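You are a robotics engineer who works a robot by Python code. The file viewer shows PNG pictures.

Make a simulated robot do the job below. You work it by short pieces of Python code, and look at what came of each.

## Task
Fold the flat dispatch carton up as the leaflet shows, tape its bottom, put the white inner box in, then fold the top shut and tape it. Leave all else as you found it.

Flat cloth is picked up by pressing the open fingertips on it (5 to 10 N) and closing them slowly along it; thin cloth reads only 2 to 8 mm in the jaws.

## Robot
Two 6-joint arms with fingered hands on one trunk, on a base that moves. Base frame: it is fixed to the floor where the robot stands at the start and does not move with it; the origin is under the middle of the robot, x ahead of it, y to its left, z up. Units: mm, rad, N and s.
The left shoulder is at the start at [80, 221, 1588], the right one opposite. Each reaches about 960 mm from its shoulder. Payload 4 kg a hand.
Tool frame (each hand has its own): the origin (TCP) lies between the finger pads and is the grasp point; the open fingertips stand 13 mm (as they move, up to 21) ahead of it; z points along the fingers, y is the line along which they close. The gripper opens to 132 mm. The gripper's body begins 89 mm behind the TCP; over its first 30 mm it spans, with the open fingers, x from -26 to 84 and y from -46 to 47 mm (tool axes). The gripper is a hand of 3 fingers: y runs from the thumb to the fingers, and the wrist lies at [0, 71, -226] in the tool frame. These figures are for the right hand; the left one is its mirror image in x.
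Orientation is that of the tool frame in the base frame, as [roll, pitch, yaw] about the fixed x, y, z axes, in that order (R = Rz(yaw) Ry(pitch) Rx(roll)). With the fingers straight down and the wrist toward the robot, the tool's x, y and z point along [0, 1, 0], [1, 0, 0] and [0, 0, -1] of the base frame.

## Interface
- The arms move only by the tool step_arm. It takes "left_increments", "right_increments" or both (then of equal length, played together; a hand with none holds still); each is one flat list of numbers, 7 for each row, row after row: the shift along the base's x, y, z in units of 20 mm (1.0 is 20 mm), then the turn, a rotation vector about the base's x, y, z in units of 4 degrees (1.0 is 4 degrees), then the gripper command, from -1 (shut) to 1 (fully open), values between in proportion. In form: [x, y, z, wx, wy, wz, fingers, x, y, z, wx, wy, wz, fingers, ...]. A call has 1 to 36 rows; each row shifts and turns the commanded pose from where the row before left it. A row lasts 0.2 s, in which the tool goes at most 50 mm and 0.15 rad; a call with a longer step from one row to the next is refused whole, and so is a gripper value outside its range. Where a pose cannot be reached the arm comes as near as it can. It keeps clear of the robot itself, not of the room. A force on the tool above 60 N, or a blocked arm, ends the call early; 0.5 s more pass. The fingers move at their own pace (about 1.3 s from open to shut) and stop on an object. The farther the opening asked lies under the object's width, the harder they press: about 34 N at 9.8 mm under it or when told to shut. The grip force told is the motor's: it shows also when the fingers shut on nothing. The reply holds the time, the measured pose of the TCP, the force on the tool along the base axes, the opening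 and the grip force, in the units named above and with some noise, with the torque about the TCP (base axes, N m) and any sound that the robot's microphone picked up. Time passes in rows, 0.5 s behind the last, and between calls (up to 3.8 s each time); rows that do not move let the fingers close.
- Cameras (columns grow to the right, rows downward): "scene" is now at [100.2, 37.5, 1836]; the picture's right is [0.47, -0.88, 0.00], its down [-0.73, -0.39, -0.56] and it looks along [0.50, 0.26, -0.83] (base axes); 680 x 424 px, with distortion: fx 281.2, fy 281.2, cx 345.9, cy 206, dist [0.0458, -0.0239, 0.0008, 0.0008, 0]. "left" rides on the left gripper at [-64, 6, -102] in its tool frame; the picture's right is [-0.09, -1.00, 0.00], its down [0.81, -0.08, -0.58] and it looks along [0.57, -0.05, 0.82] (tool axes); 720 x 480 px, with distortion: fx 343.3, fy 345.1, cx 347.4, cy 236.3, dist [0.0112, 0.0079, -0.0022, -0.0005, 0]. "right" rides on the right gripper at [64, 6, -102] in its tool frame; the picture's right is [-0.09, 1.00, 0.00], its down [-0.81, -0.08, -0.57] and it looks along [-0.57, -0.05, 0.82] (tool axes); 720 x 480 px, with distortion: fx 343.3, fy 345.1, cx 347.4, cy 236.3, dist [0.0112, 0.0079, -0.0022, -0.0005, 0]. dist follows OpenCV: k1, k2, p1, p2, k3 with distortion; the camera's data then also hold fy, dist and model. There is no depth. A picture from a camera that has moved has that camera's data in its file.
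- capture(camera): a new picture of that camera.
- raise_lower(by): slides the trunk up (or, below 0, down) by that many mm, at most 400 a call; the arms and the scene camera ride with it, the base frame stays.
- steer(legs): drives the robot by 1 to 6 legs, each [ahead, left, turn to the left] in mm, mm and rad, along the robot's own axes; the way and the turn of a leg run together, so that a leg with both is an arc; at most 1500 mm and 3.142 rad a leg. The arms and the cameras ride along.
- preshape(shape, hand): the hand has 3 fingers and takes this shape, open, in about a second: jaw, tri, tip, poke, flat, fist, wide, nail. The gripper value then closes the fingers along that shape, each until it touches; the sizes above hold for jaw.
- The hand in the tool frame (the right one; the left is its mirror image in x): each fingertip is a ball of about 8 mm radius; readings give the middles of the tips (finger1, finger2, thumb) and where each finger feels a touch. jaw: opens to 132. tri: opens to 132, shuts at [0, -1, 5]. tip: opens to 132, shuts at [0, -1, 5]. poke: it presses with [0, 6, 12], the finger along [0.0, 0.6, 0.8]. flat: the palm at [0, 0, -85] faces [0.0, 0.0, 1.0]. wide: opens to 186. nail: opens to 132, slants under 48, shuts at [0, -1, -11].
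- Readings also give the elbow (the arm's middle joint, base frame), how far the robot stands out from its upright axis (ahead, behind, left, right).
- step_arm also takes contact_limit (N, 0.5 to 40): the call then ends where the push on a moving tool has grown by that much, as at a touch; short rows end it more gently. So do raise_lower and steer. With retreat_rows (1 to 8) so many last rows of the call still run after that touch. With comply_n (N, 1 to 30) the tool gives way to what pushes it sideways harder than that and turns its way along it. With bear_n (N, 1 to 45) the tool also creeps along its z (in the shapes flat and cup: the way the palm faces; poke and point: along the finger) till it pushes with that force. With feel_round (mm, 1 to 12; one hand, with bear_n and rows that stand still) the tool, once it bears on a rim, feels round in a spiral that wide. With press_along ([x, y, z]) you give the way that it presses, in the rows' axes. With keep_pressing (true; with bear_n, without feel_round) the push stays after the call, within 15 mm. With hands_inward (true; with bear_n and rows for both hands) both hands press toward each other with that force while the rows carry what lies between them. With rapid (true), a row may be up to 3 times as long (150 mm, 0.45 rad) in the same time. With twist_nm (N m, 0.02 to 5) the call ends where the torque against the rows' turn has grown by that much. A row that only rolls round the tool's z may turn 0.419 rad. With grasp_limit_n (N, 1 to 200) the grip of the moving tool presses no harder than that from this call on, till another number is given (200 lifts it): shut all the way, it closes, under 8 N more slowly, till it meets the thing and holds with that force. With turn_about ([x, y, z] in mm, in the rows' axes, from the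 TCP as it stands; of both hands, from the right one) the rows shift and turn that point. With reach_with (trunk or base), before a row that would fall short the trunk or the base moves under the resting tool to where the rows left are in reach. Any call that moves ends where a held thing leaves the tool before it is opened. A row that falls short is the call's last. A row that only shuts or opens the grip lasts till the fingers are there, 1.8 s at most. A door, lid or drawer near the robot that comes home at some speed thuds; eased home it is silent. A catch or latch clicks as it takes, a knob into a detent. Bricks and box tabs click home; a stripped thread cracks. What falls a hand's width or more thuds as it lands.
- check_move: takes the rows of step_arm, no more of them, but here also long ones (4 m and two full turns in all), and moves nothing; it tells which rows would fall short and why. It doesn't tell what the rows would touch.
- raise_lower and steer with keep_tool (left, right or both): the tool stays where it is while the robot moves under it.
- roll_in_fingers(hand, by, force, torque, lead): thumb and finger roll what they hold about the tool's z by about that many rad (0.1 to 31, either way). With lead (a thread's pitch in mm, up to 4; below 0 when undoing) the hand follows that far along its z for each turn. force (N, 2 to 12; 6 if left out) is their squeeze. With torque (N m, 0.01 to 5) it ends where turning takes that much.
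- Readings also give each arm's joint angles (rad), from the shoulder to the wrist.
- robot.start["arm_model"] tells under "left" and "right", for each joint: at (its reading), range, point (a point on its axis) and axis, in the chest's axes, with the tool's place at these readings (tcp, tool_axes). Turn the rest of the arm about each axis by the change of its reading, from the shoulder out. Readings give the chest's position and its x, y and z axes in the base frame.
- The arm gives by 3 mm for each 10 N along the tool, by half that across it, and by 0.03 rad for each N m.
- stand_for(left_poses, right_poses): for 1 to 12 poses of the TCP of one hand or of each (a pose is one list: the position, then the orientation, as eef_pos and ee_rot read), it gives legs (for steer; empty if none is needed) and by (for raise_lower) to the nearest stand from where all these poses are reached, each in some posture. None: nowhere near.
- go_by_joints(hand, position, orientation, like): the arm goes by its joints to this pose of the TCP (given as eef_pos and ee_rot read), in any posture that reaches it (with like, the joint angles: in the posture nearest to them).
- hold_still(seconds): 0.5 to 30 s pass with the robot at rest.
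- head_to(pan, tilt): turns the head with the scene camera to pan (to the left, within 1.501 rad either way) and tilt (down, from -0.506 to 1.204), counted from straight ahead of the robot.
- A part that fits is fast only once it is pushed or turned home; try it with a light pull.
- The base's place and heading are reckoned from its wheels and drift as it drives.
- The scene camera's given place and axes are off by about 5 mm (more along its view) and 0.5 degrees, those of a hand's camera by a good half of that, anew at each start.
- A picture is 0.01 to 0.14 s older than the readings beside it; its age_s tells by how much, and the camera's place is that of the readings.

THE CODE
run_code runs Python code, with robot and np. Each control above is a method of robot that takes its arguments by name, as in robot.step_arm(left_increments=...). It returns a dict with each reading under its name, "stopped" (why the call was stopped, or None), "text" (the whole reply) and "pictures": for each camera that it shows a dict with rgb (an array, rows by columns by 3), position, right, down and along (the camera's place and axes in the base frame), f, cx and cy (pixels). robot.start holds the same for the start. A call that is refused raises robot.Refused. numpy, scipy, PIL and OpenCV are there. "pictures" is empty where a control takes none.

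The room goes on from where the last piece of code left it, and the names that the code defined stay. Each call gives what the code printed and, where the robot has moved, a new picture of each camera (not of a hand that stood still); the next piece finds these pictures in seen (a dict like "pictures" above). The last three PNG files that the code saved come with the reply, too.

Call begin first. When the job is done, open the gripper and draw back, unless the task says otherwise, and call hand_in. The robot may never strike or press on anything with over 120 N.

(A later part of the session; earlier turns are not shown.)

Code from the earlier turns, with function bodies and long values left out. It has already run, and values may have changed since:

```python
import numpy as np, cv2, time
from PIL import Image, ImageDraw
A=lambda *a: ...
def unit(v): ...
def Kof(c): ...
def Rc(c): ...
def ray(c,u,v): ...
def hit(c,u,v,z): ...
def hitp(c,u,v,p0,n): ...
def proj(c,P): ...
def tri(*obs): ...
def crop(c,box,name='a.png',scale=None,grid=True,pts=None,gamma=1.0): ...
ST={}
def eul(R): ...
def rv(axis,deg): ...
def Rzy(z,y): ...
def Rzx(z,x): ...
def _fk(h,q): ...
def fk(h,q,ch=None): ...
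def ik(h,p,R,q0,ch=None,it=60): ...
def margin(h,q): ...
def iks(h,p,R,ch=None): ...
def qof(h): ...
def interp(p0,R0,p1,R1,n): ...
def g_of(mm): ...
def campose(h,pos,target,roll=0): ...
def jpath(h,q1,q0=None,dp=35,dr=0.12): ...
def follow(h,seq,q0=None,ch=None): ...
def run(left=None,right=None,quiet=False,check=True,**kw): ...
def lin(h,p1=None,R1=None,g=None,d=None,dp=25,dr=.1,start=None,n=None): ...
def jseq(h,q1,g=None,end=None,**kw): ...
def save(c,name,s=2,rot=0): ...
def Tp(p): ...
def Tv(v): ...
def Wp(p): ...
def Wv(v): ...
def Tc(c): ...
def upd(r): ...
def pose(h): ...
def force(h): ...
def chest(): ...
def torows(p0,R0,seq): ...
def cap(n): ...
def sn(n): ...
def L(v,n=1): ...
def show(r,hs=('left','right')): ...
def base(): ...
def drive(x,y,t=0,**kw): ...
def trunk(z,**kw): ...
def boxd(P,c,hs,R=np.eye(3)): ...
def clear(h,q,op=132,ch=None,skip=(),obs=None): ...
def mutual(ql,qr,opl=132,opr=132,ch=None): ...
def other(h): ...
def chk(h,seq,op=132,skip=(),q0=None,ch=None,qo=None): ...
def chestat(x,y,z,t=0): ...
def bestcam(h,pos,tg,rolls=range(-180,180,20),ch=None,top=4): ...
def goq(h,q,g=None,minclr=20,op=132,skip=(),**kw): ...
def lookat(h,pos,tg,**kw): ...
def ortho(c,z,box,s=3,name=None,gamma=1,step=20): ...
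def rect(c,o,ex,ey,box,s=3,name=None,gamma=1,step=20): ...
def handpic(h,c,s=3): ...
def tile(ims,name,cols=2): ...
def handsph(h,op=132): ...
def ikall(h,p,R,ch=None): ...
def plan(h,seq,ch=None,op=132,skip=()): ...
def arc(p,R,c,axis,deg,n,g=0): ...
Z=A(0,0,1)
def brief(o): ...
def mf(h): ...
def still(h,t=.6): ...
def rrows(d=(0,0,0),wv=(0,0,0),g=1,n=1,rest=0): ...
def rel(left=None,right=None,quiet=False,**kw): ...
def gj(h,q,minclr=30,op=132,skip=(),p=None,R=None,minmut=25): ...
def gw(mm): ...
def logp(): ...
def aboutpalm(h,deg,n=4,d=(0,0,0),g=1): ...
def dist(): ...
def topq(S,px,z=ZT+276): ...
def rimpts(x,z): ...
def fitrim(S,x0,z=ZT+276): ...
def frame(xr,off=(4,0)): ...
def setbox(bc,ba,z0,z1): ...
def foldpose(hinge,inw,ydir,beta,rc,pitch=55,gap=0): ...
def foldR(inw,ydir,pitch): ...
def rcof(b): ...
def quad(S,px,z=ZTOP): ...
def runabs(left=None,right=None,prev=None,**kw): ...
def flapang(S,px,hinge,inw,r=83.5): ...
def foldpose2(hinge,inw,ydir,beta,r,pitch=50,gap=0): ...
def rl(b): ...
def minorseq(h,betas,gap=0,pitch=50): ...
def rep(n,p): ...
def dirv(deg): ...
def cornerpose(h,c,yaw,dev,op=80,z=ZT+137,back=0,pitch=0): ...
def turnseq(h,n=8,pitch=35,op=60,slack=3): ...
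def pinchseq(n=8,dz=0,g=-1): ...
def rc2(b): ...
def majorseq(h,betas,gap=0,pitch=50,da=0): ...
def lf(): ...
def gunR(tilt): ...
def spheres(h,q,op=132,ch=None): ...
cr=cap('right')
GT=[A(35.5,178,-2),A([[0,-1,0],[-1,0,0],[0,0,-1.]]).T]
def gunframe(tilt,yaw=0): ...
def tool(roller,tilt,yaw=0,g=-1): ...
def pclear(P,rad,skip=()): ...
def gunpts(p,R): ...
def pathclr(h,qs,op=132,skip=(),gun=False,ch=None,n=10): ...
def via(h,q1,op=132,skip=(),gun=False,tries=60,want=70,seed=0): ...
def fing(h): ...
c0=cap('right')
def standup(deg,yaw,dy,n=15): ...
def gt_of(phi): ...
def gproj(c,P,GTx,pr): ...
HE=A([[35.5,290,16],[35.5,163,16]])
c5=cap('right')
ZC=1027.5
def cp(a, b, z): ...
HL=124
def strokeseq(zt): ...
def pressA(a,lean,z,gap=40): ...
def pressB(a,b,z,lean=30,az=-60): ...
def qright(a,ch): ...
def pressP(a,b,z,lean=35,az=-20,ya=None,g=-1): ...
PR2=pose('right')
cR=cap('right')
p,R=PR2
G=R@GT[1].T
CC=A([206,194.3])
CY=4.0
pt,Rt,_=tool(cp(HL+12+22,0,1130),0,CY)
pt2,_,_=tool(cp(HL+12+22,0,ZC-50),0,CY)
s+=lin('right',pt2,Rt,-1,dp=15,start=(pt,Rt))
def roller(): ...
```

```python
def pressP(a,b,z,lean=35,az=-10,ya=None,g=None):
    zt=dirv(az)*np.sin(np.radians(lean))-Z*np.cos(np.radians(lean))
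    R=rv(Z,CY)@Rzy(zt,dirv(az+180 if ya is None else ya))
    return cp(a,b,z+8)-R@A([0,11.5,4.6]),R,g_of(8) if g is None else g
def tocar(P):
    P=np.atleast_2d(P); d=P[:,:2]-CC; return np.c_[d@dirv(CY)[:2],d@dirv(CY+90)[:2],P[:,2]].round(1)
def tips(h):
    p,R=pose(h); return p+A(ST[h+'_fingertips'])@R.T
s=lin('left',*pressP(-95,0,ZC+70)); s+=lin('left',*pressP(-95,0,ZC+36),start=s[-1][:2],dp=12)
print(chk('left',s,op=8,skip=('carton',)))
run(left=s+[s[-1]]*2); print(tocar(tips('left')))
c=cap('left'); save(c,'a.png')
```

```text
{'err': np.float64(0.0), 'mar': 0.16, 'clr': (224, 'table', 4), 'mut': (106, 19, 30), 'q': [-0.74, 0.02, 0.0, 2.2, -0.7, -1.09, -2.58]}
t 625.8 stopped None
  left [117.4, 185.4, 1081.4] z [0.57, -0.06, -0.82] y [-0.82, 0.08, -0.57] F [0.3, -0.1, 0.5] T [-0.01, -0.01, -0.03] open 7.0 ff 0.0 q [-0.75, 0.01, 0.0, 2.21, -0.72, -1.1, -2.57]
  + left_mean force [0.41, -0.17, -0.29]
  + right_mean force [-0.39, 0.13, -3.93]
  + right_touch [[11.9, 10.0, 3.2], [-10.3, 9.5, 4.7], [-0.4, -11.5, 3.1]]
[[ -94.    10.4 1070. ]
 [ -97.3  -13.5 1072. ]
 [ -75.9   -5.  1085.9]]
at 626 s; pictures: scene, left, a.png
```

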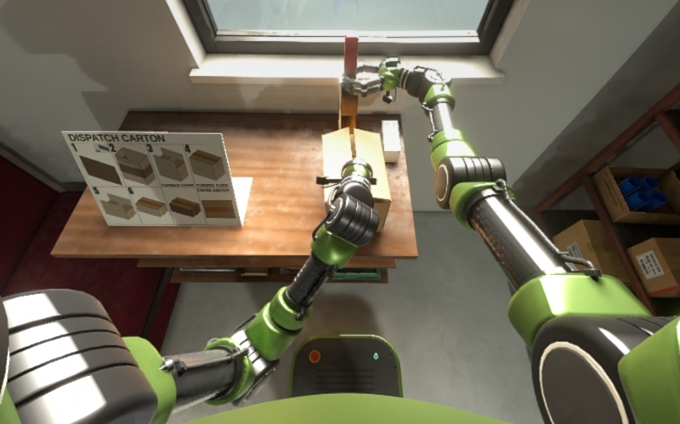

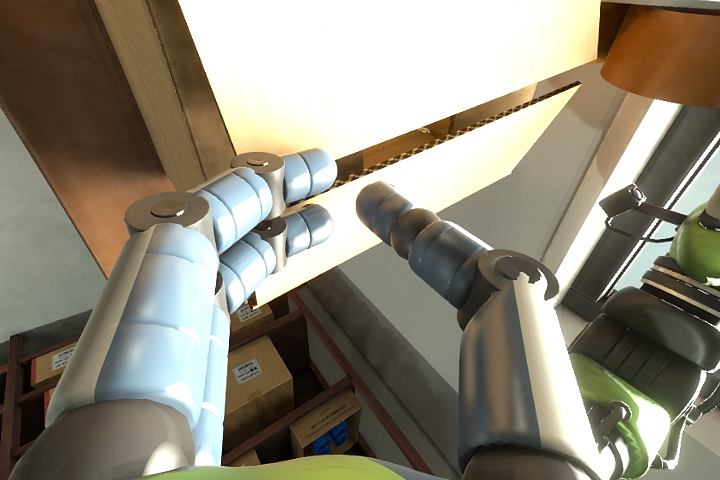

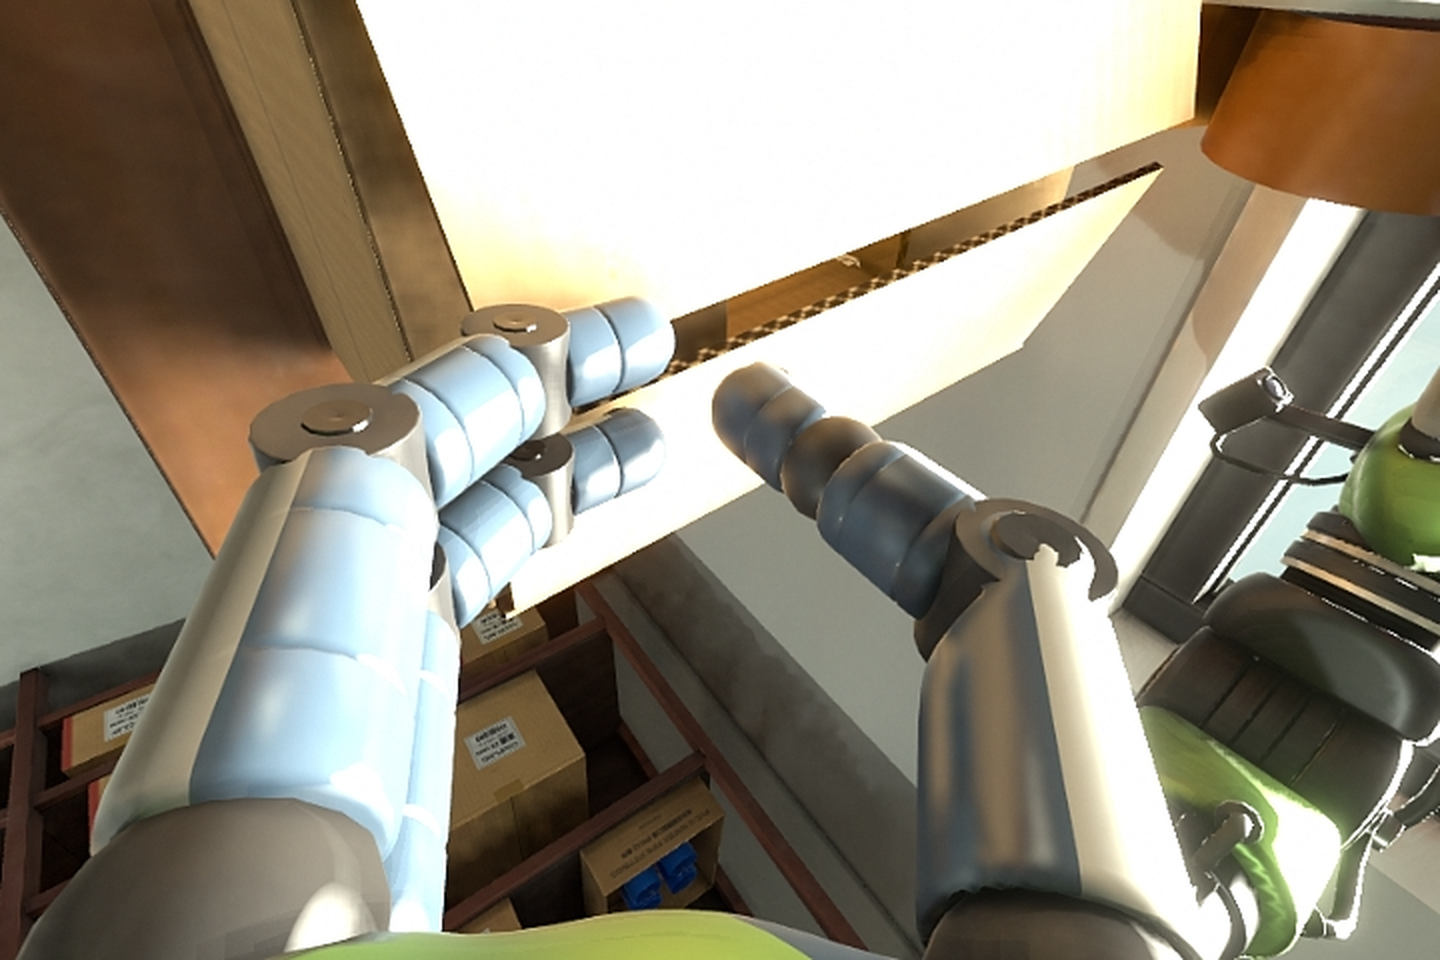

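```python
tp=tips('left'); print(proj(c,tp))
for t_,uv in zip(tp,((315,168),(312,223),(376,201))):
    print(tocar(t_),tocar(hit(c,*uv,t_[2])))
for uv in ((337,159),(500,78),(597,59)): print('L edge',tocar(hit(c,*uv,1057)))
for uv in ((340,187),(450,139),(580,84)): print('R edge',tocar(hit(c,*uv,1056.3)))
```

```text
[[317.278 179.589]
 [319.297 239.192]
 [387.067 217.435]]
[[ -94.    10.4 1070. ]] [[ -94.3   15.  1070. ]]
[[ -97.3  -13.5 1072. ]] [[ -99.3   -4.6 1072. ]]
[[ -75.9   -5.  1085.9]] [[ -81.1    4.5 1085.9]]
L edge [[ -77.6    7.  1057. ]]
L edge [[  17.9   16.4 1057. ]]
L edge [[ 112.5    6.6 1057. ]]
R edge [[ -76.8   -6.6 1056.3]]
R edge [[ -11.    -5.8 1056.3]]
R edge [[ 104.7   -6.1 1056.3]]
at 626 s; pictures: none, as the robot has not moved
```

```python
from PIL import ImageDraw
def ballsim(c,tp,box,name,s=6):
    im=Image.fromarray(c['rgb']).crop(box).resize(((box[2]-box[0])*s,(box[3]-box[1])*s),Image.BICUBIC); d=ImageDraw.Draw(im)
    for t_ in tp:
        u,v=proj(c,t_[None])[0]; r=8*345/np.linalg.norm(t_-c['position'])
        d.ellipse([(u-r-box[0])*s,(v-r-box[1])*s,(u+r-box[0])*s,(v+r-box[1])*s],outline=(255,0,0),width=2)
    im.save(name)
ballsim(c,tp,(240,120,440,280),'a.png')
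p,R=pose('left'); print(R.T@(c['position']-p),R.T@c['along'],R.T@c['down'], ST['left_fingertips'])
cr=cap('right'); ballsim(cr,tips('right'),(260,120,460,280),'b.png')
```

```text
Traceback (most recent call last):
  File "code129", line 8, in <module>
    ballsim(c,tp,(240,120,440,280),'a.png')
    ~~~~~~~^^^^^^^^^^^^^^^^^^^^^^^^^^^^^^^^
  File "code129", line 5, in ballsim
    u,v=proj(c,t_[None])[0]; r=8*345/np.linalg.norm(t_-c['position'])
    ^^^
TypeError: cannot unpack non-iterable numpy.float64 object
at 626 s; pictures: none, as the robot has not moved
```

```python
def ballsim(c,tp,box,name,s=6):
    im=Image.fromarray(c['rgb']).crop(box).resize(((box[2]-box[0])*s,(box[3]-box[1])*s),Image.BICUBIC); d=ImageDraw.Draw(im)
    for t_,(u,v) in zip(tp,proj(c,tp)):
        r=8*345/np.linalg.norm(t_-c['position'])
        d.ellipse([(u-r-box[0])*s,(v-r-box[1])*s,(u+r-box[0])*s,(v+r-box[1])*s],outline=(255,0,0),width=2)
    im.save(name)
ballsim(c,tp,(240,120,440,280),'a.png')
p,R=pose('left'); print(R.T@(c['position']-p),R.T@c['along'],R.T@c['down'], ST['left_fingertips'])
cr=cap('right'); ballsim(cr,tips('right'),(260,120,460,280),'b.png')
```

```text
[ -64.962    6.854 -101.744] [ 0.576 -0.052  0.816] [ 0.813 -0.074 -0.578] [[-12.1, 12.4, 5.2], [12.0, 10.6, 4.1], [0.0, -13.5, 4.0]]
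at 626 s; pictures: a.png, b.png
```

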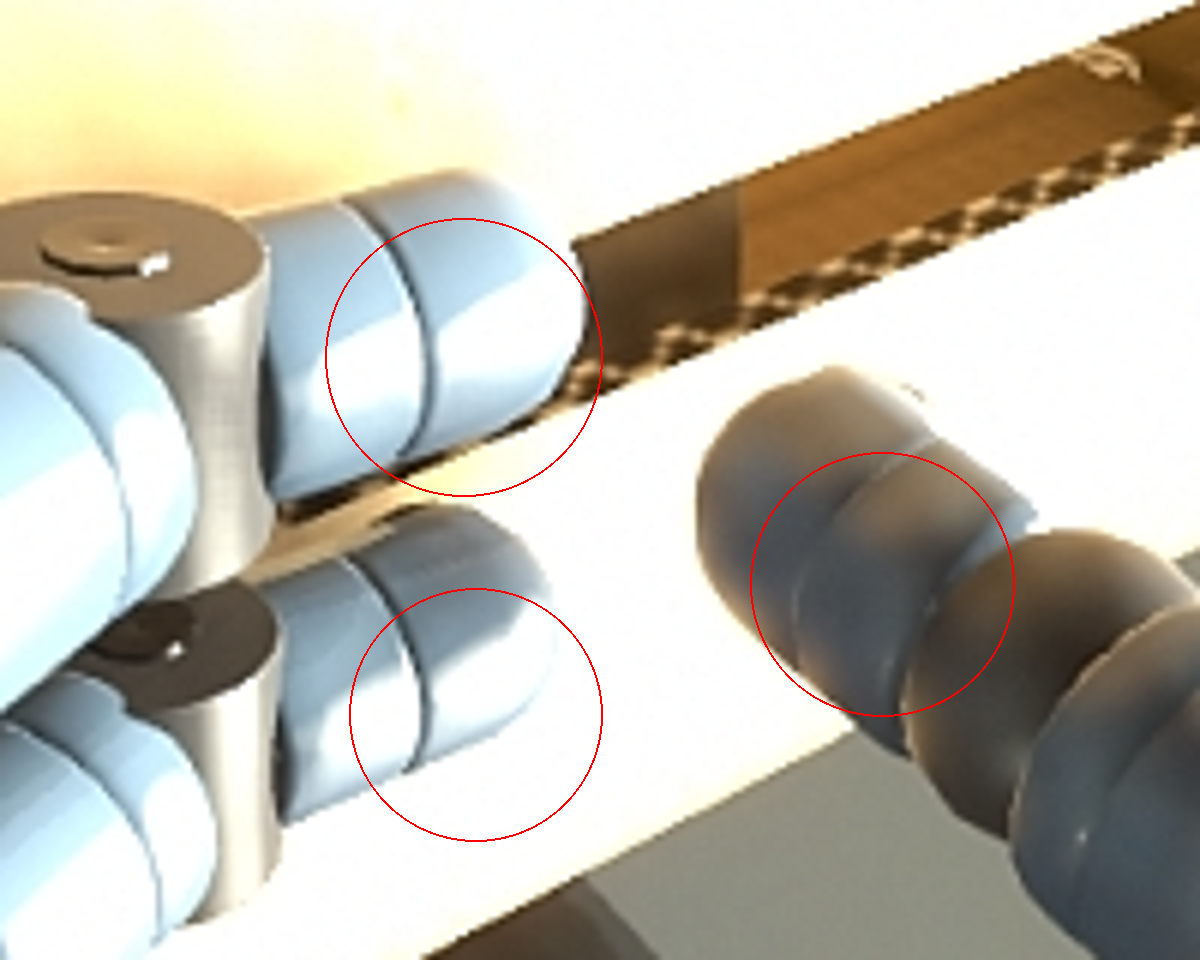

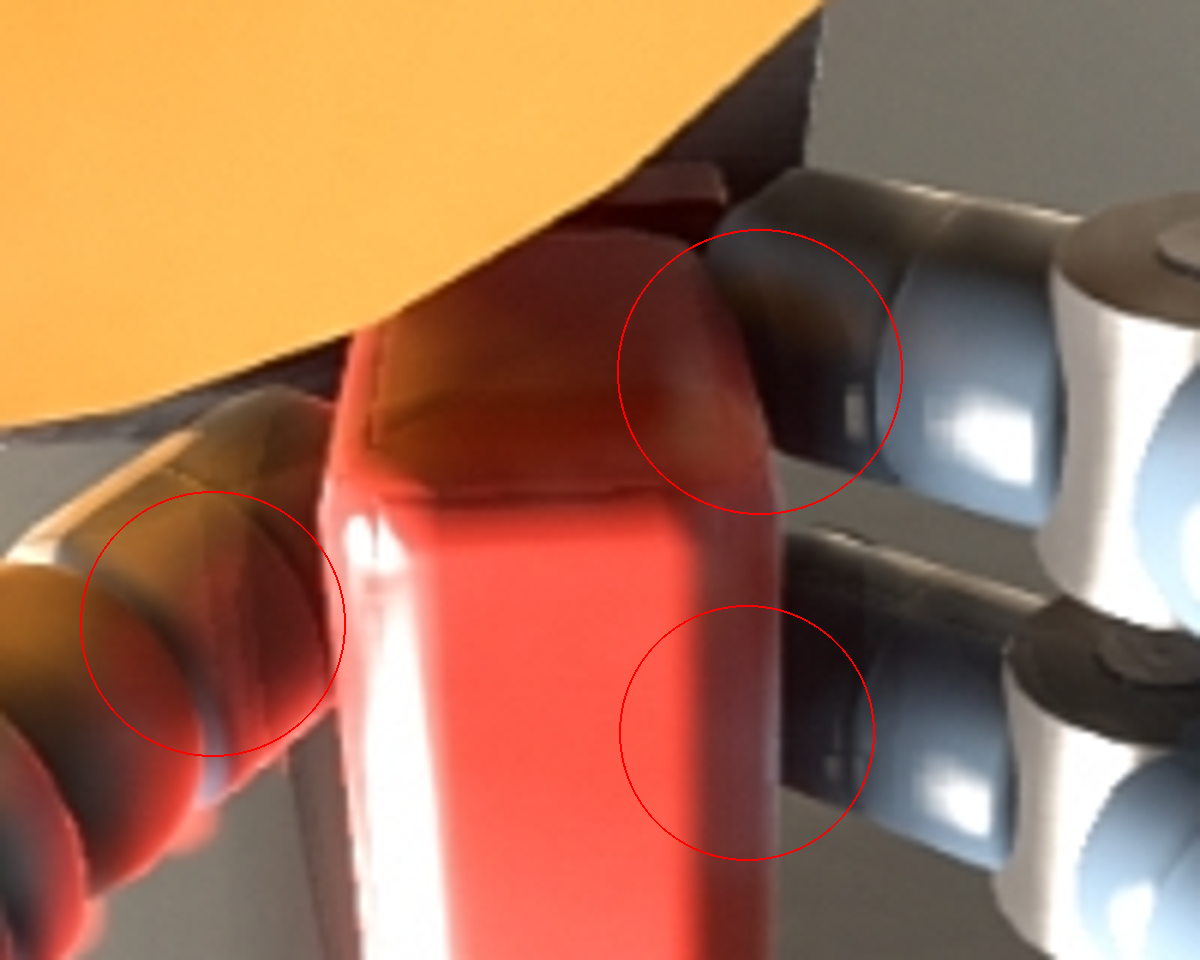

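```python
F0L=mf('left')
rel(left=rrows(dirv(CY+90)*-1.5+A([0,0,-20]),g=g_of(8),n=6,rest=3),contact_limit=14); fing('left'); print(tocar(tips('left')))
```

```text
t 627.8 stopped None
  left [116.6, 183.1, 1062.3] z [0.57, -0.06, -0.82] y [-0.81, 0.08, -0.57] F [0.6, -1.0, 3.2] T [-0.01, -0.03, 0.0] open 8.1 ff 0.0 q [-0.76, -0.01, 0.0, 2.17, -0.74, -1.05, -2.52]
  + left_mean force [0.46, 0.02, 2.7]
  + left_touch [[-6.6, 16.5, 10.0], [7.8, 18.0, 9.6], None]
  + right_mean force [0.01, -0.18, -4.37]
  + right_touch [[11.9, 10.0, 4.1], [-10.8, 8.7, 4.3], [-0.5, -11.5, 2.8]]
{'finger_force': 0.0, 'fingertips': [[-12.7, 10.7, 5.0], [12.0, 12.1, 6.0], [0.0, -13.5, 4.0]], 'touch': [[-6.6, 16.5, 10.0], [7.8, 18.0, 9.6], None]}
[[ -93.6    8.6 1052. ]
 [ -98.4  -15.7 1050.5]
 [ -76.8   -7.2 1066.8]]
at 628 s; pictures: scene, left
```

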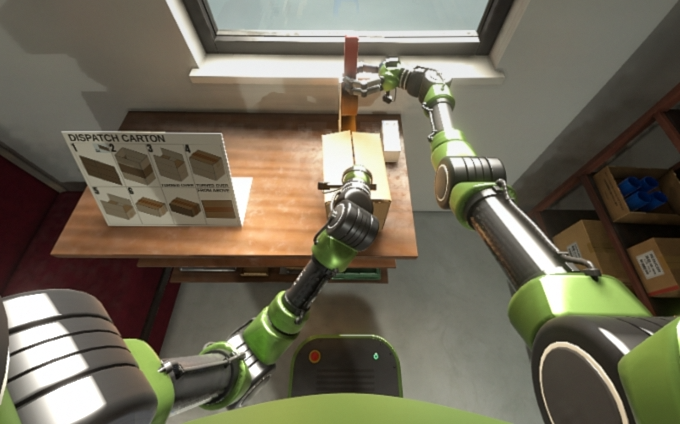

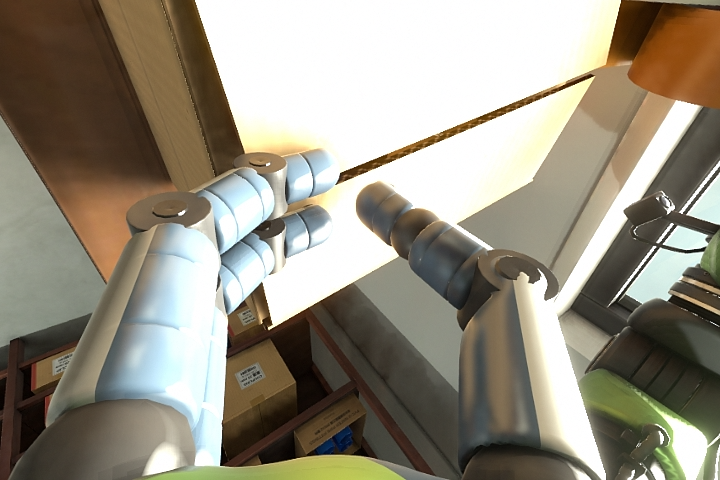

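```python
rel(left=rrows((0,0,-14),g=g_of(8),n=5,rest=3),contact_limit=10); fing('left'); print(tocar(tips('left')))
for i in range(4):
    if mf('left')[2]>11: break
    rel(left=rrows((0,0,-2),g=g_of(8),n=1,rest=3),quiet=True); print(mf('left').round(1),tocar(tips('left')).tolist())
fing('left')
```

```text
t 629.9 stopped None
  left [116.4, 183.8, 1048.9] z [0.57, -0.06, -0.82] y [-0.81, 0.08, -0.57] F [-1.1, -0.1, 4.1] T [-0.04, 0.01, 0.0] open 7.9 ff 0.0 q [-0.76, -0.03, 0.0, 2.15, -0.76, -1.02, -2.48]
  + left_mean force [-0.32, -0.66, 4.28]
  + left_touch [[-11.5, 17.4, 11.8], [10.3, 16.9, 10.6], None]
  + right_mean force [-0.14, 0.21, -4.1]
  + right_touch [[11.7, 11.2, 3.8], [-11.2, 8.8, 4.1], [-0.3, -11.7, 2.8]]
{'finger_force': 0.0, 'fingertips': [[-12.1, 12.8, 4.6], [12.0, 12.1, 6.0], [0.0, -13.5, 4.0]], 'touch': [[-11.5, 17.4, 11.8], [10.3, 16.9, 10.6], None]}
[[ -95.8    9.  1037.8]
 [ -98.6  -14.9 1037.1]
 [ -77.    -6.5 1053.4]]
[-1.   1.1  5.1] [[-95.2, 9.0, 1037.3], [-97.6, -14.2, 1038.1], [-76.4, -6.5, 1052.9]]
[-2.5  0.2  6.9] [[-94.6, 9.7, 1035.9], [-99.0, -13.7, 1036.2], [-77.9, -6.0, 1051.0]]
[-2.9  0.1 10.4] [[-94.9, 9.8, 1035.8], [-99.3, -13.6, 1036.2], [-78.1, -5.9, 1051.0]]
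[-2.3 -0.1 13.7] [[-94.8, 9.7, 1035.3], [-99.3, -13.6, 1035.7], [-78.0, -5.9, 1050.5]]
{'finger_force': 0.1, 'fingertips': [[-12.6, 10.9, 5.3], [11.2, 11.0, 4.9], [0.0, -13.5, 4.0]], 'touch': [[-12.4, 16.2, 9.8], [10.4, 16.2, 10.8], None]}
at 634 s; pictures: scene, left
```

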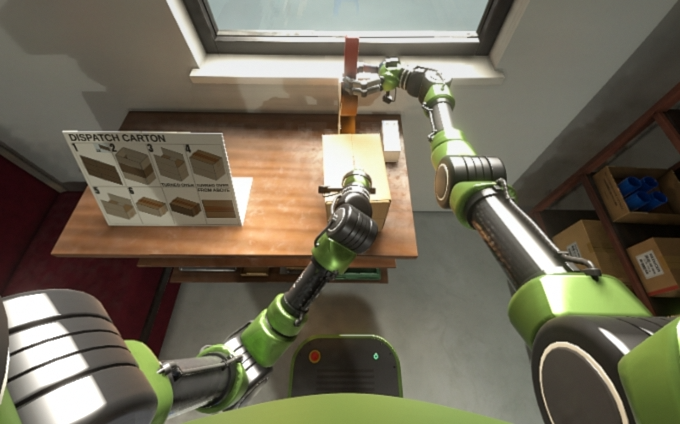

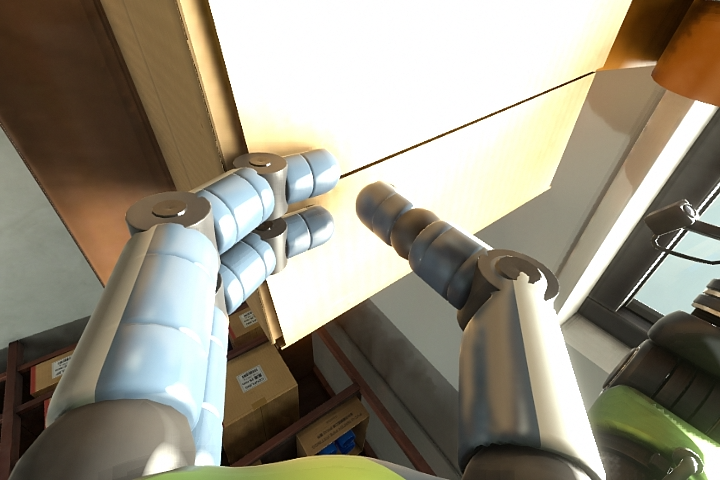

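```python
cS=cap('scene'); cL=cap('left')
crop(cS,(310,90,400,180),'a.png',pts=None)
p,R=pose('right')
print(gproj(cS,A([[4,50,-24],[4,50,24],[7.5,104,-24],[7.5,104,24]]),GT,(p,R)).round(1).tolist(), proj(cS,A([cp(117,84.5,ZC),cp(117,0,ZC),cp(117,-84.5,ZC)])).round(1).tolist())
print(tocar(hit(cL,595,72,ZC)),tocar(hit(cL,341,177,ZC)),tocar(hit(cL,550,187,ZC)))
print(gproj(cL,A([[4,50,24],[7.5,104,24]]),GT,(p,R)).round(1).tolist())
```

```text
[[341.2, 123.4], [356.5, 122.6], [340.9, 108.8], [357.0, 108.0]] [[322.9, 134.6], [350.5, 133.1], [378.0, 131.6]]
[[ 104.    -0.3 1027.5]] [[ -79.4    0.1 1027.5]] [[ 107.   -81.9 1027.5]]
[[623.5, 86.8], [725.8, 105.6]]
at 634 s; pictures: a.png
```

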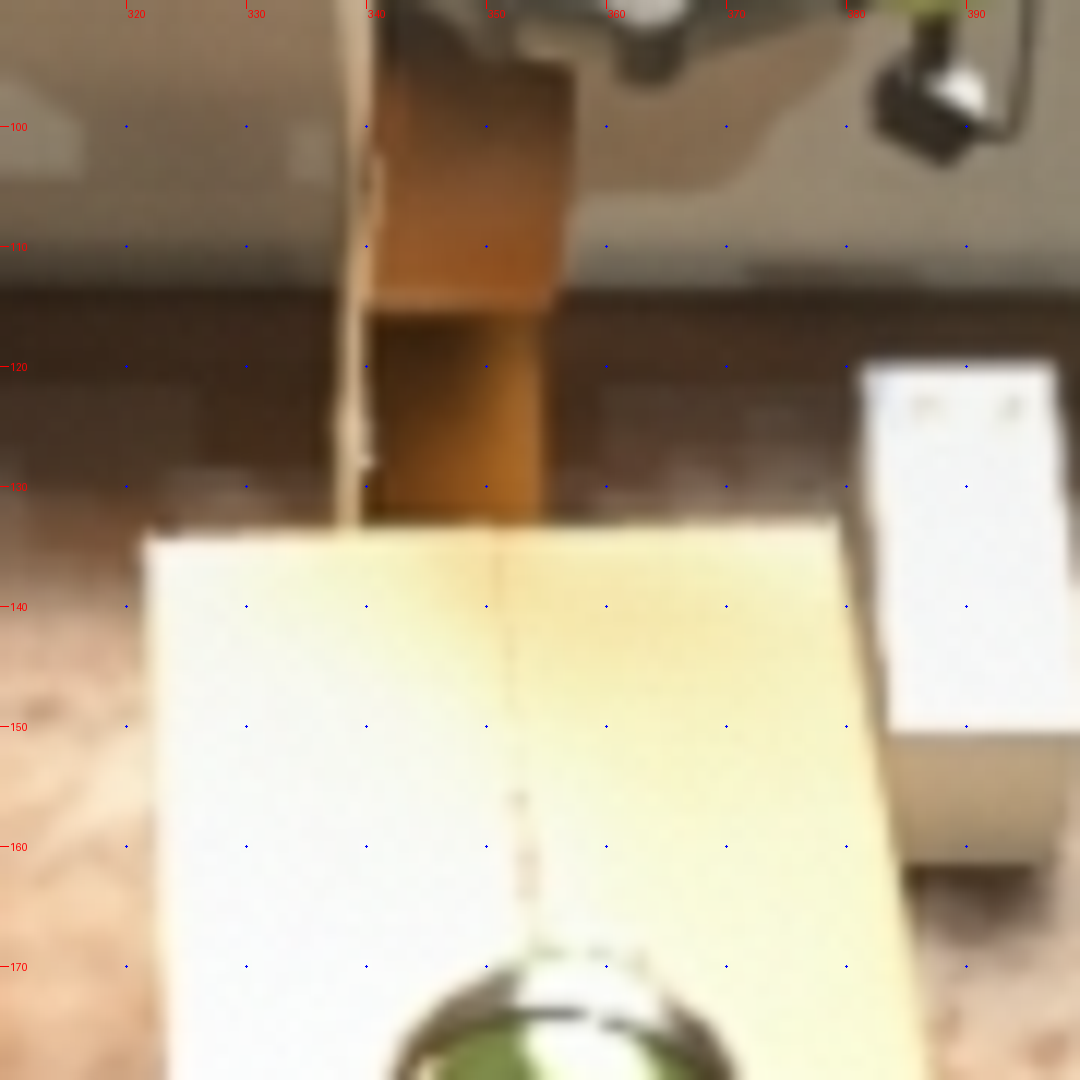

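```python
def hend(c):
    im=c['rgb'].astype(int); sub=im[380:480,300:420]
    m=(sub[...,0]>1.45*sub[...,1])&(sub[...,0]>1.45*sub[...,2])&(sub[...,0]>70)
    rows=np.where(m.sum(1)>18)[0]; v=rows.max()
    us=np.where(m[v-10])[0]
    return 300+(us.min()+us.max())/2,380+v
H0=hend(cR); print(H0,hend(c0),hend(c5))
GTm=[x.copy() for x in GT]
def play(c=None,set_=True):
    u,v=hend(c or cap('right')); dphi=-(v-H0[1])/4.1; dpsi=(u-H0[0])/3.8
    Rgt=GTm[1].T; og=-Rgt@GTm[0]; cc=A([0,0,4.]); Q=rv(A([0,0,1.]),-dpsi)@rv(A([0,1.,0]),dphi)
    Rgt=Q@Rgt; og=cc+Q@(og-cc)
    if set_: GT[:]=[-Rgt.T@og,Rgt.T]
    return round(dphi,1),round(dpsi,1)
cr=cap('right'); a0=gproj(cr,HE,GTm,pose('right')); print(play(cr),hend(cr),a0[0],gproj(cr,HE,GT,pose('right'))[0],roller())
```

```text
(np.float64(361.5), np.int64(454)) (np.float64(324.0), np.int64(475)) (np.float64(374.0), np.int64(471))
(np.float64(-1.7), np.float64(1.7)) (np.float64(368.0), np.int64(461)) [375.502 437.149] [382.673 443.1  ] [162.8   7.  975.1]
at 634 s; pictures: none, as the robot has not moved
```

```python
def hend(c):
    im=c['rgb'].astype(int); sub=im[380:480,300:420]
    m=(sub[...,0]>1.7*sub[...,1])&(sub[...,0]>1.6*sub[...,2])&(sub[...,0]>50)&(abs(sub[...,1]-sub[...,2])<.2*sub[...,0])
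    rows=np.where(m.sum(1)>18)[0]; v=rows.max()
    us=np.where(m[v-12])[0]
    return int(300+us.max()),int(380+v)
H0=hend(cR); print(H0,hend(c0),hend(c5),hend(cr))
print(play(cr),roller())
pt,Rt,_=tool(cp(HL+12+8,0,ZC-48),0,CY)
run(right=lin('right',pt,Rt,-1,dp=8)+[(pt,Rt,-1)]*3); print(play(),roller())
F0R=mf('right'); T0R=Tv(ST['right_ft_torque'])
r=rel(right=rrows(dirv(CY)*-16,g=-1,n=16),contact_limit=1.5); print(roller())
print(still('right')-F0R,mf('left'))
```

```text
(386, 453) (395, 441) (395, 469) (385, 459)
(-1.5, -0.3) [156.5   6.3 976.3]
t 636.6 stopped None
  right [388.1, 208.3, 1160.6] z [-0.07, 0.99, -0.08] y [-1.0, -0.07, -0.0] F [0.1, -0.3, -4.8] T [0.05, 0.07, 0.0] open 18.4 ff 34.2 q [0.02, 0.85, 0.0, 0.76, -1.67, 0.97, 0.03]
  + left_mean force [-1.29, 0.24, 15.9]
  + left_touch [[-13.1, 17.0, 11.4], [12.1, 17.0, 10.6], None]
  + right_mean force [-0.11, -0.08, -4.19]
  + right_touch [[11.5, 9.6, 4.1], [-11.5, 9.5, 4.2], [-0.9, -11.7, 3.1]]
(13.4, 0.0) [145.7 -46.2 985.2]
t 640.1 stopped None
  right [372.4, 207.2, 1161.7] z [-0.07, 0.99, -0.08] y [-1.0, -0.07, -0.01] F [0.6, 0.3, -4.3] T [0.07, -0.11, 0.0] open 18.4 ff 34.0 q [0.03, 0.78, 0.0, 0.89, -1.71, 0.98, 0.1]
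  + left_touch [[-12.7, 16.6, 11.5], [10.8, 16.2, 10.8], None]
  + right_touch [[12.0, 10.3, 4.0], [-10.9, 10.2, 3.7], [0.2, -12.1, 3.5]]
[131.  -45.9 986. ]
[1.276 0.015 0.04 ] [-0.99   0.092 17.13 ]
at 641 s; pictures: scene, right
```

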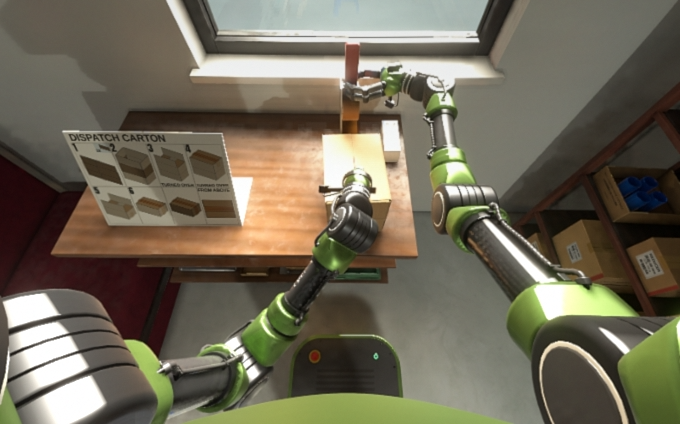

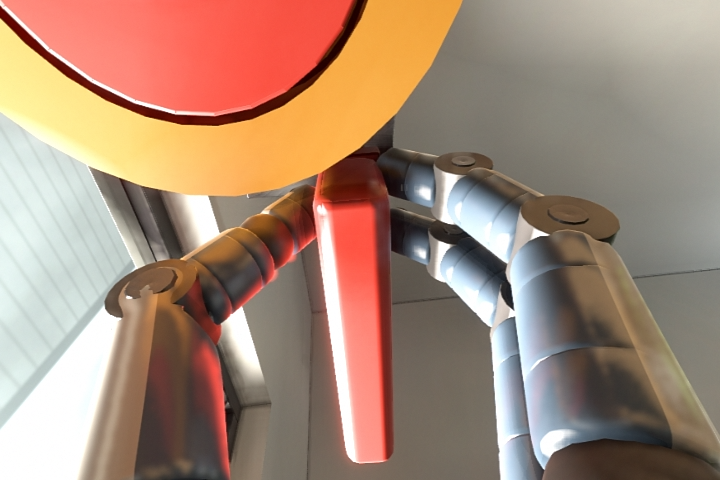

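```python
def hend(c):
    im=c['rgb'].astype(float); red=(im[...,0]-im[...,1])/(im[...,0]+im[...,1]+20)
    row=red[405:425,355:425].mean(0); u=355+int(np.argmin(row[2:]-row[:-2]))+1
    col=red[420:480,u-16:u-8].mean(1); v=420+int(np.argmin(col[2:]-col[:-2]))+1
    return u,v
H0=hend(cR); print(H0,hend(c0),hend(c5),hend(cr))
def stat(tag=''):
    pl=play(); 
    print(tag,'play',pl,'roller',roller(),'FR',(mf('right')-F0R).round(1),'TR',(Tv(ST['right_ft_torque'])-T0R).round(2),'FL',mf('left').round(1),ST.get('stopped'), [ (k,ST[k]) for k in ST if 'sound' in k or 'heard' in k])
rel(left=rrows((0,0,1),g=g_of(8),n=1,rest=3),right=rrows(g=-1,n=1,rest=3),quiet=True); stat()
for i in range(3):
    rel(right=rrows(dirv(CY)*-3,g=-1,n=2,rest=4),quiet=True); stat()
    if (mf('right')-F0R)[0]>2.6: break
print(ST['text'])
```

```text
(387, 454) (394, 441) (394, 472) (386, 461)
 play (-1.5, 1.6) roller [136.7   0.6 977.9] FR [ 1.1 -0.1 -0.1] TR [-0.03 -0.18  0.02] FL [ 0.7  0.2 15.4] None []
 play (-1.2, 2.9) roller [136.9  -0.7 978.1] FR [1.8 0.3 0.3] TR [-0.02 -0.3  -0.01] FL [ 0.8  0.2 15.4] None []
 play (-1.2, 3.7) roller [135.7  -0.  977.8] FR [2.6 0.4 0.5] TR [ 0.01 -0.39 -0.05] FL [ 0.6  0.3 14.9] None []
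 play (-1.2, 4.2) roller [135.3  -0.  975. ] FR [ 2.6 -0.2  0.3] TR [ 0.03 -0.38 -0.02] FL [ 0.3  0.  14.9] None []
taken
at 646 s; pictures: scene, right
```

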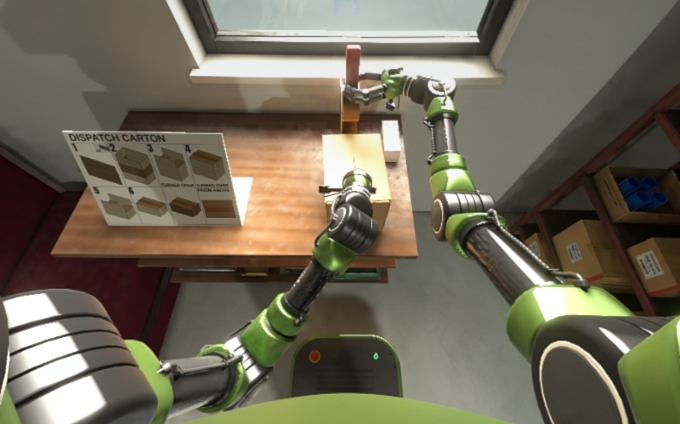

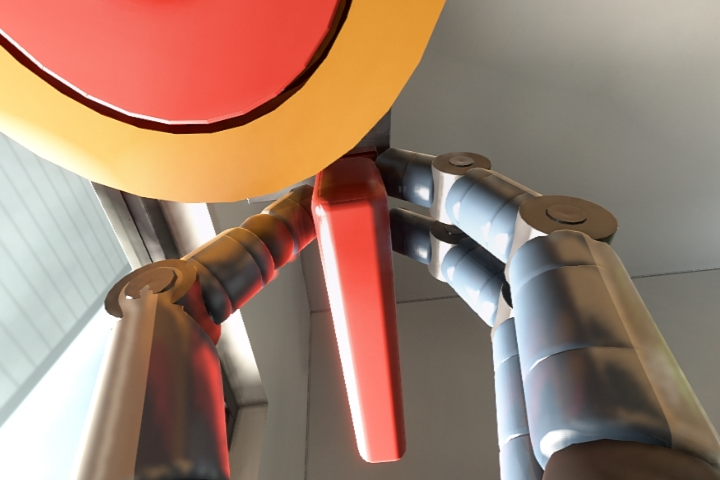

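```python
for i in range(4):
    rel(right=rrows((0,0,5),g=-1,n=2,rest=3),quiet=True); print(Tv(ST['right_wrist_force']).round(1),end=' '); stat()
print([k for k in ST])
```

```text
[ 1.7 -0.9 -4.3]  play (-1.0, 4.2) roller [135.6  -0.9 980.5] FR [ 2.4  0.2 -0.1] TR [-0.04 -0.37 -0.03] FL [ 0.4  0.2 14.9] None []
[ 3.2 -0.6 -3.7]  play (-1.0, 4.2) roller [137.1  -1.  988.3] FR [ 2.3 -0.1  0.2] TR [-0.01 -0.38 -0.03] FL [ 0.   0.  15.2] None []
[ 2.1  0.1 -4.2]  play (-1.2, 4.2) roller [135.5  -0.2 992.3] FR [ 2.4  0.1 -0.1] TR [-0.02 -0.38 -0.01] FL [ 0.5 -0.1 14.7] None []
[ 1.1  0.  -4.6]  play (-1.0, 4.2) roller [136.5   0.8 997. ] FR [ 2.5 -0.1 -0.2] TR [-0.05 -0.32  0.01] FL [ 0.2 -0.1 15.3] None []
['stopped', 'text', 'time', 'left_eef_pos', 'left_ee_rot', 'left_wrist_force', 'left_ft_torque', 'left_opening', 'left_finger_force', 'left_shape', 'left_fingertips', 'left_joint angles', 'left_elbow', 'right_eef_pos', 'right_ee_rot', 'right_wrist_force', 'right_ft_torque', 'right_opening', 'right_finger_force', 'right_shape', 'right_fingertips', 'right_joint angles', 'right_elbow', 'trunk travel left (down, up)', 'robot x, y, heading', 'stands out', 'chest position', 'chest axes', 'head pan, tilt', "left joints allow a turn about the tool's z of", "right joints allow a turn about the tool's z of", 'left_mean force', 'right_mean force', 'taken', 'left_touch', 'right_touch']
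at 651 s; pictures: scene, right
```

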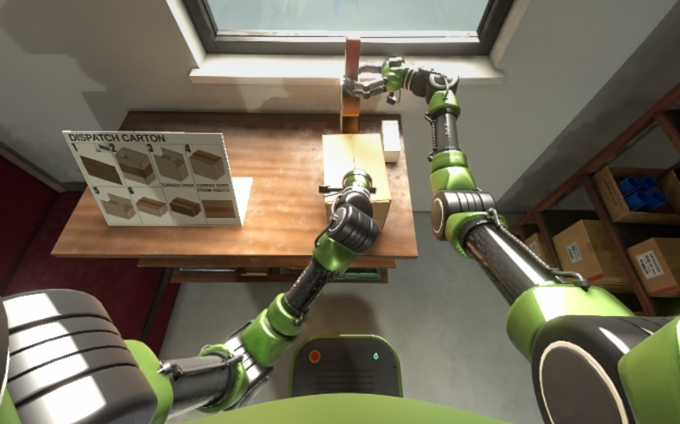

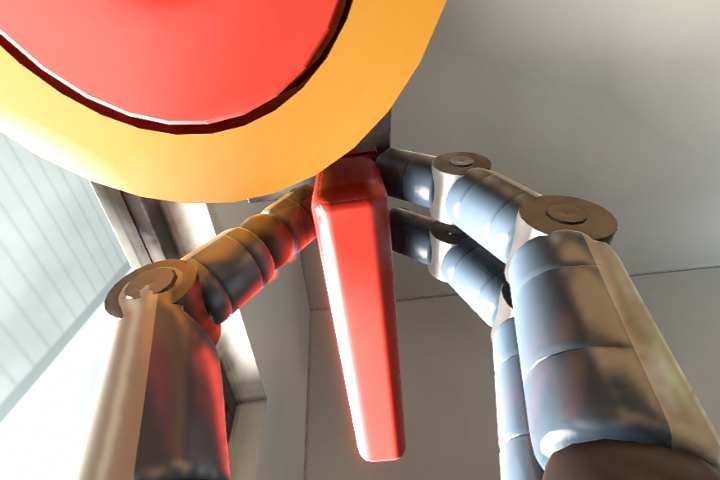

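```python
rel(right=rrows((0,0,22),g=-1,n=8,rest=3),contact_limit=1.0); print(ST['stopped']); print(roller(), mf('right')-F0R)
```

```text
t 653.1 stopped None
  right [364.4, 205.8, 1204.1] z [-0.07, 0.99, -0.08] y [-1.0, -0.07, -0.01] F [1.7, -0.2, -4.4] T [0.02, -0.29, -0.03] open 18.3 ff 34.2 q [0.03, 0.75, 0.0, 1.06, -1.8, 1.01, 0.27]
  + left_mean force [0.14, 0.28, 15.28]
  + left_touch [[-13.0, 16.7, 10.6], [11.8, 17.0, 11.4], None]
  + right_mean force [2.34, 1.17, -4.34]
  + right_touch [[11.1, 9.2, 4.4], [-12.2, 9.7, 4.3], [-0.5, -12.4, 2.6]]
None
[ 136.1   -1.9 1019.1] [ 2.732  0.315 -0.15 ]
at 653 s; pictures: scene, right
```

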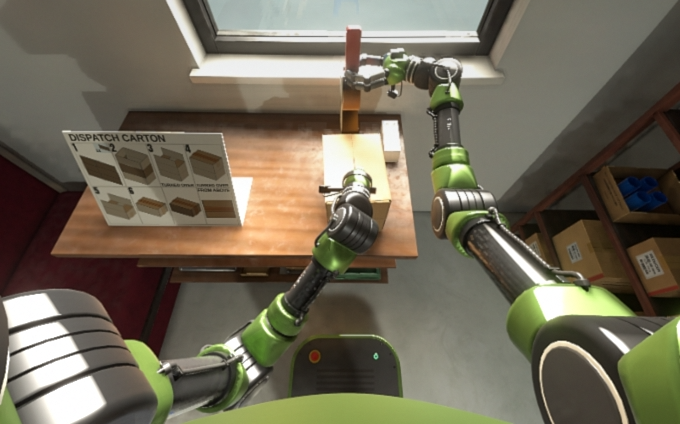

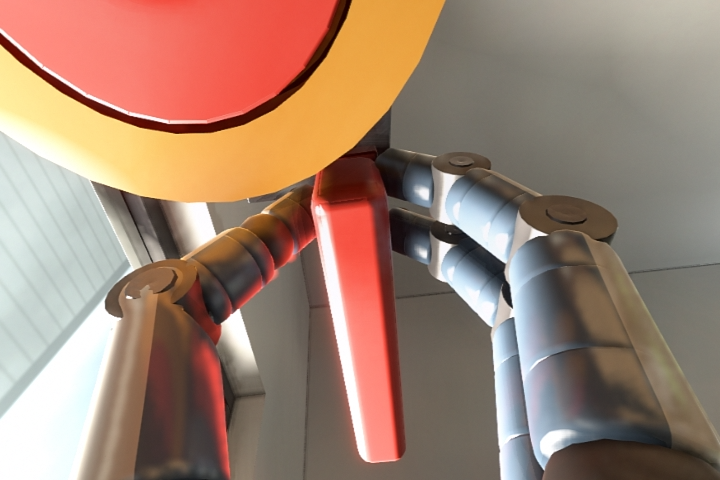

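```python
rel(right=rrows(dirv(CY)*10+A([0,0,4]),g=-1,n=3)+rrows((0,0,32),g=-1,n=6,rest=3),contact_limit=3,quiet=True); stat()
cL=cap('left'); crop(cL,(540,0,720,140),'a.png',gamma=.8); cS=cap('scene'); crop(cS,(310,80,400,170),'b.png')
```

```text
play (-2.0, 0.8) roller [ 133.6    2.7 1056.5] FR [ 0.2 -0.2  0.2] TR [-0.07  0.03 -0.01] FL [ 0.4  0.4 15. ] None []
at 656 s; pictures: scene, right, a.png, b.png
```

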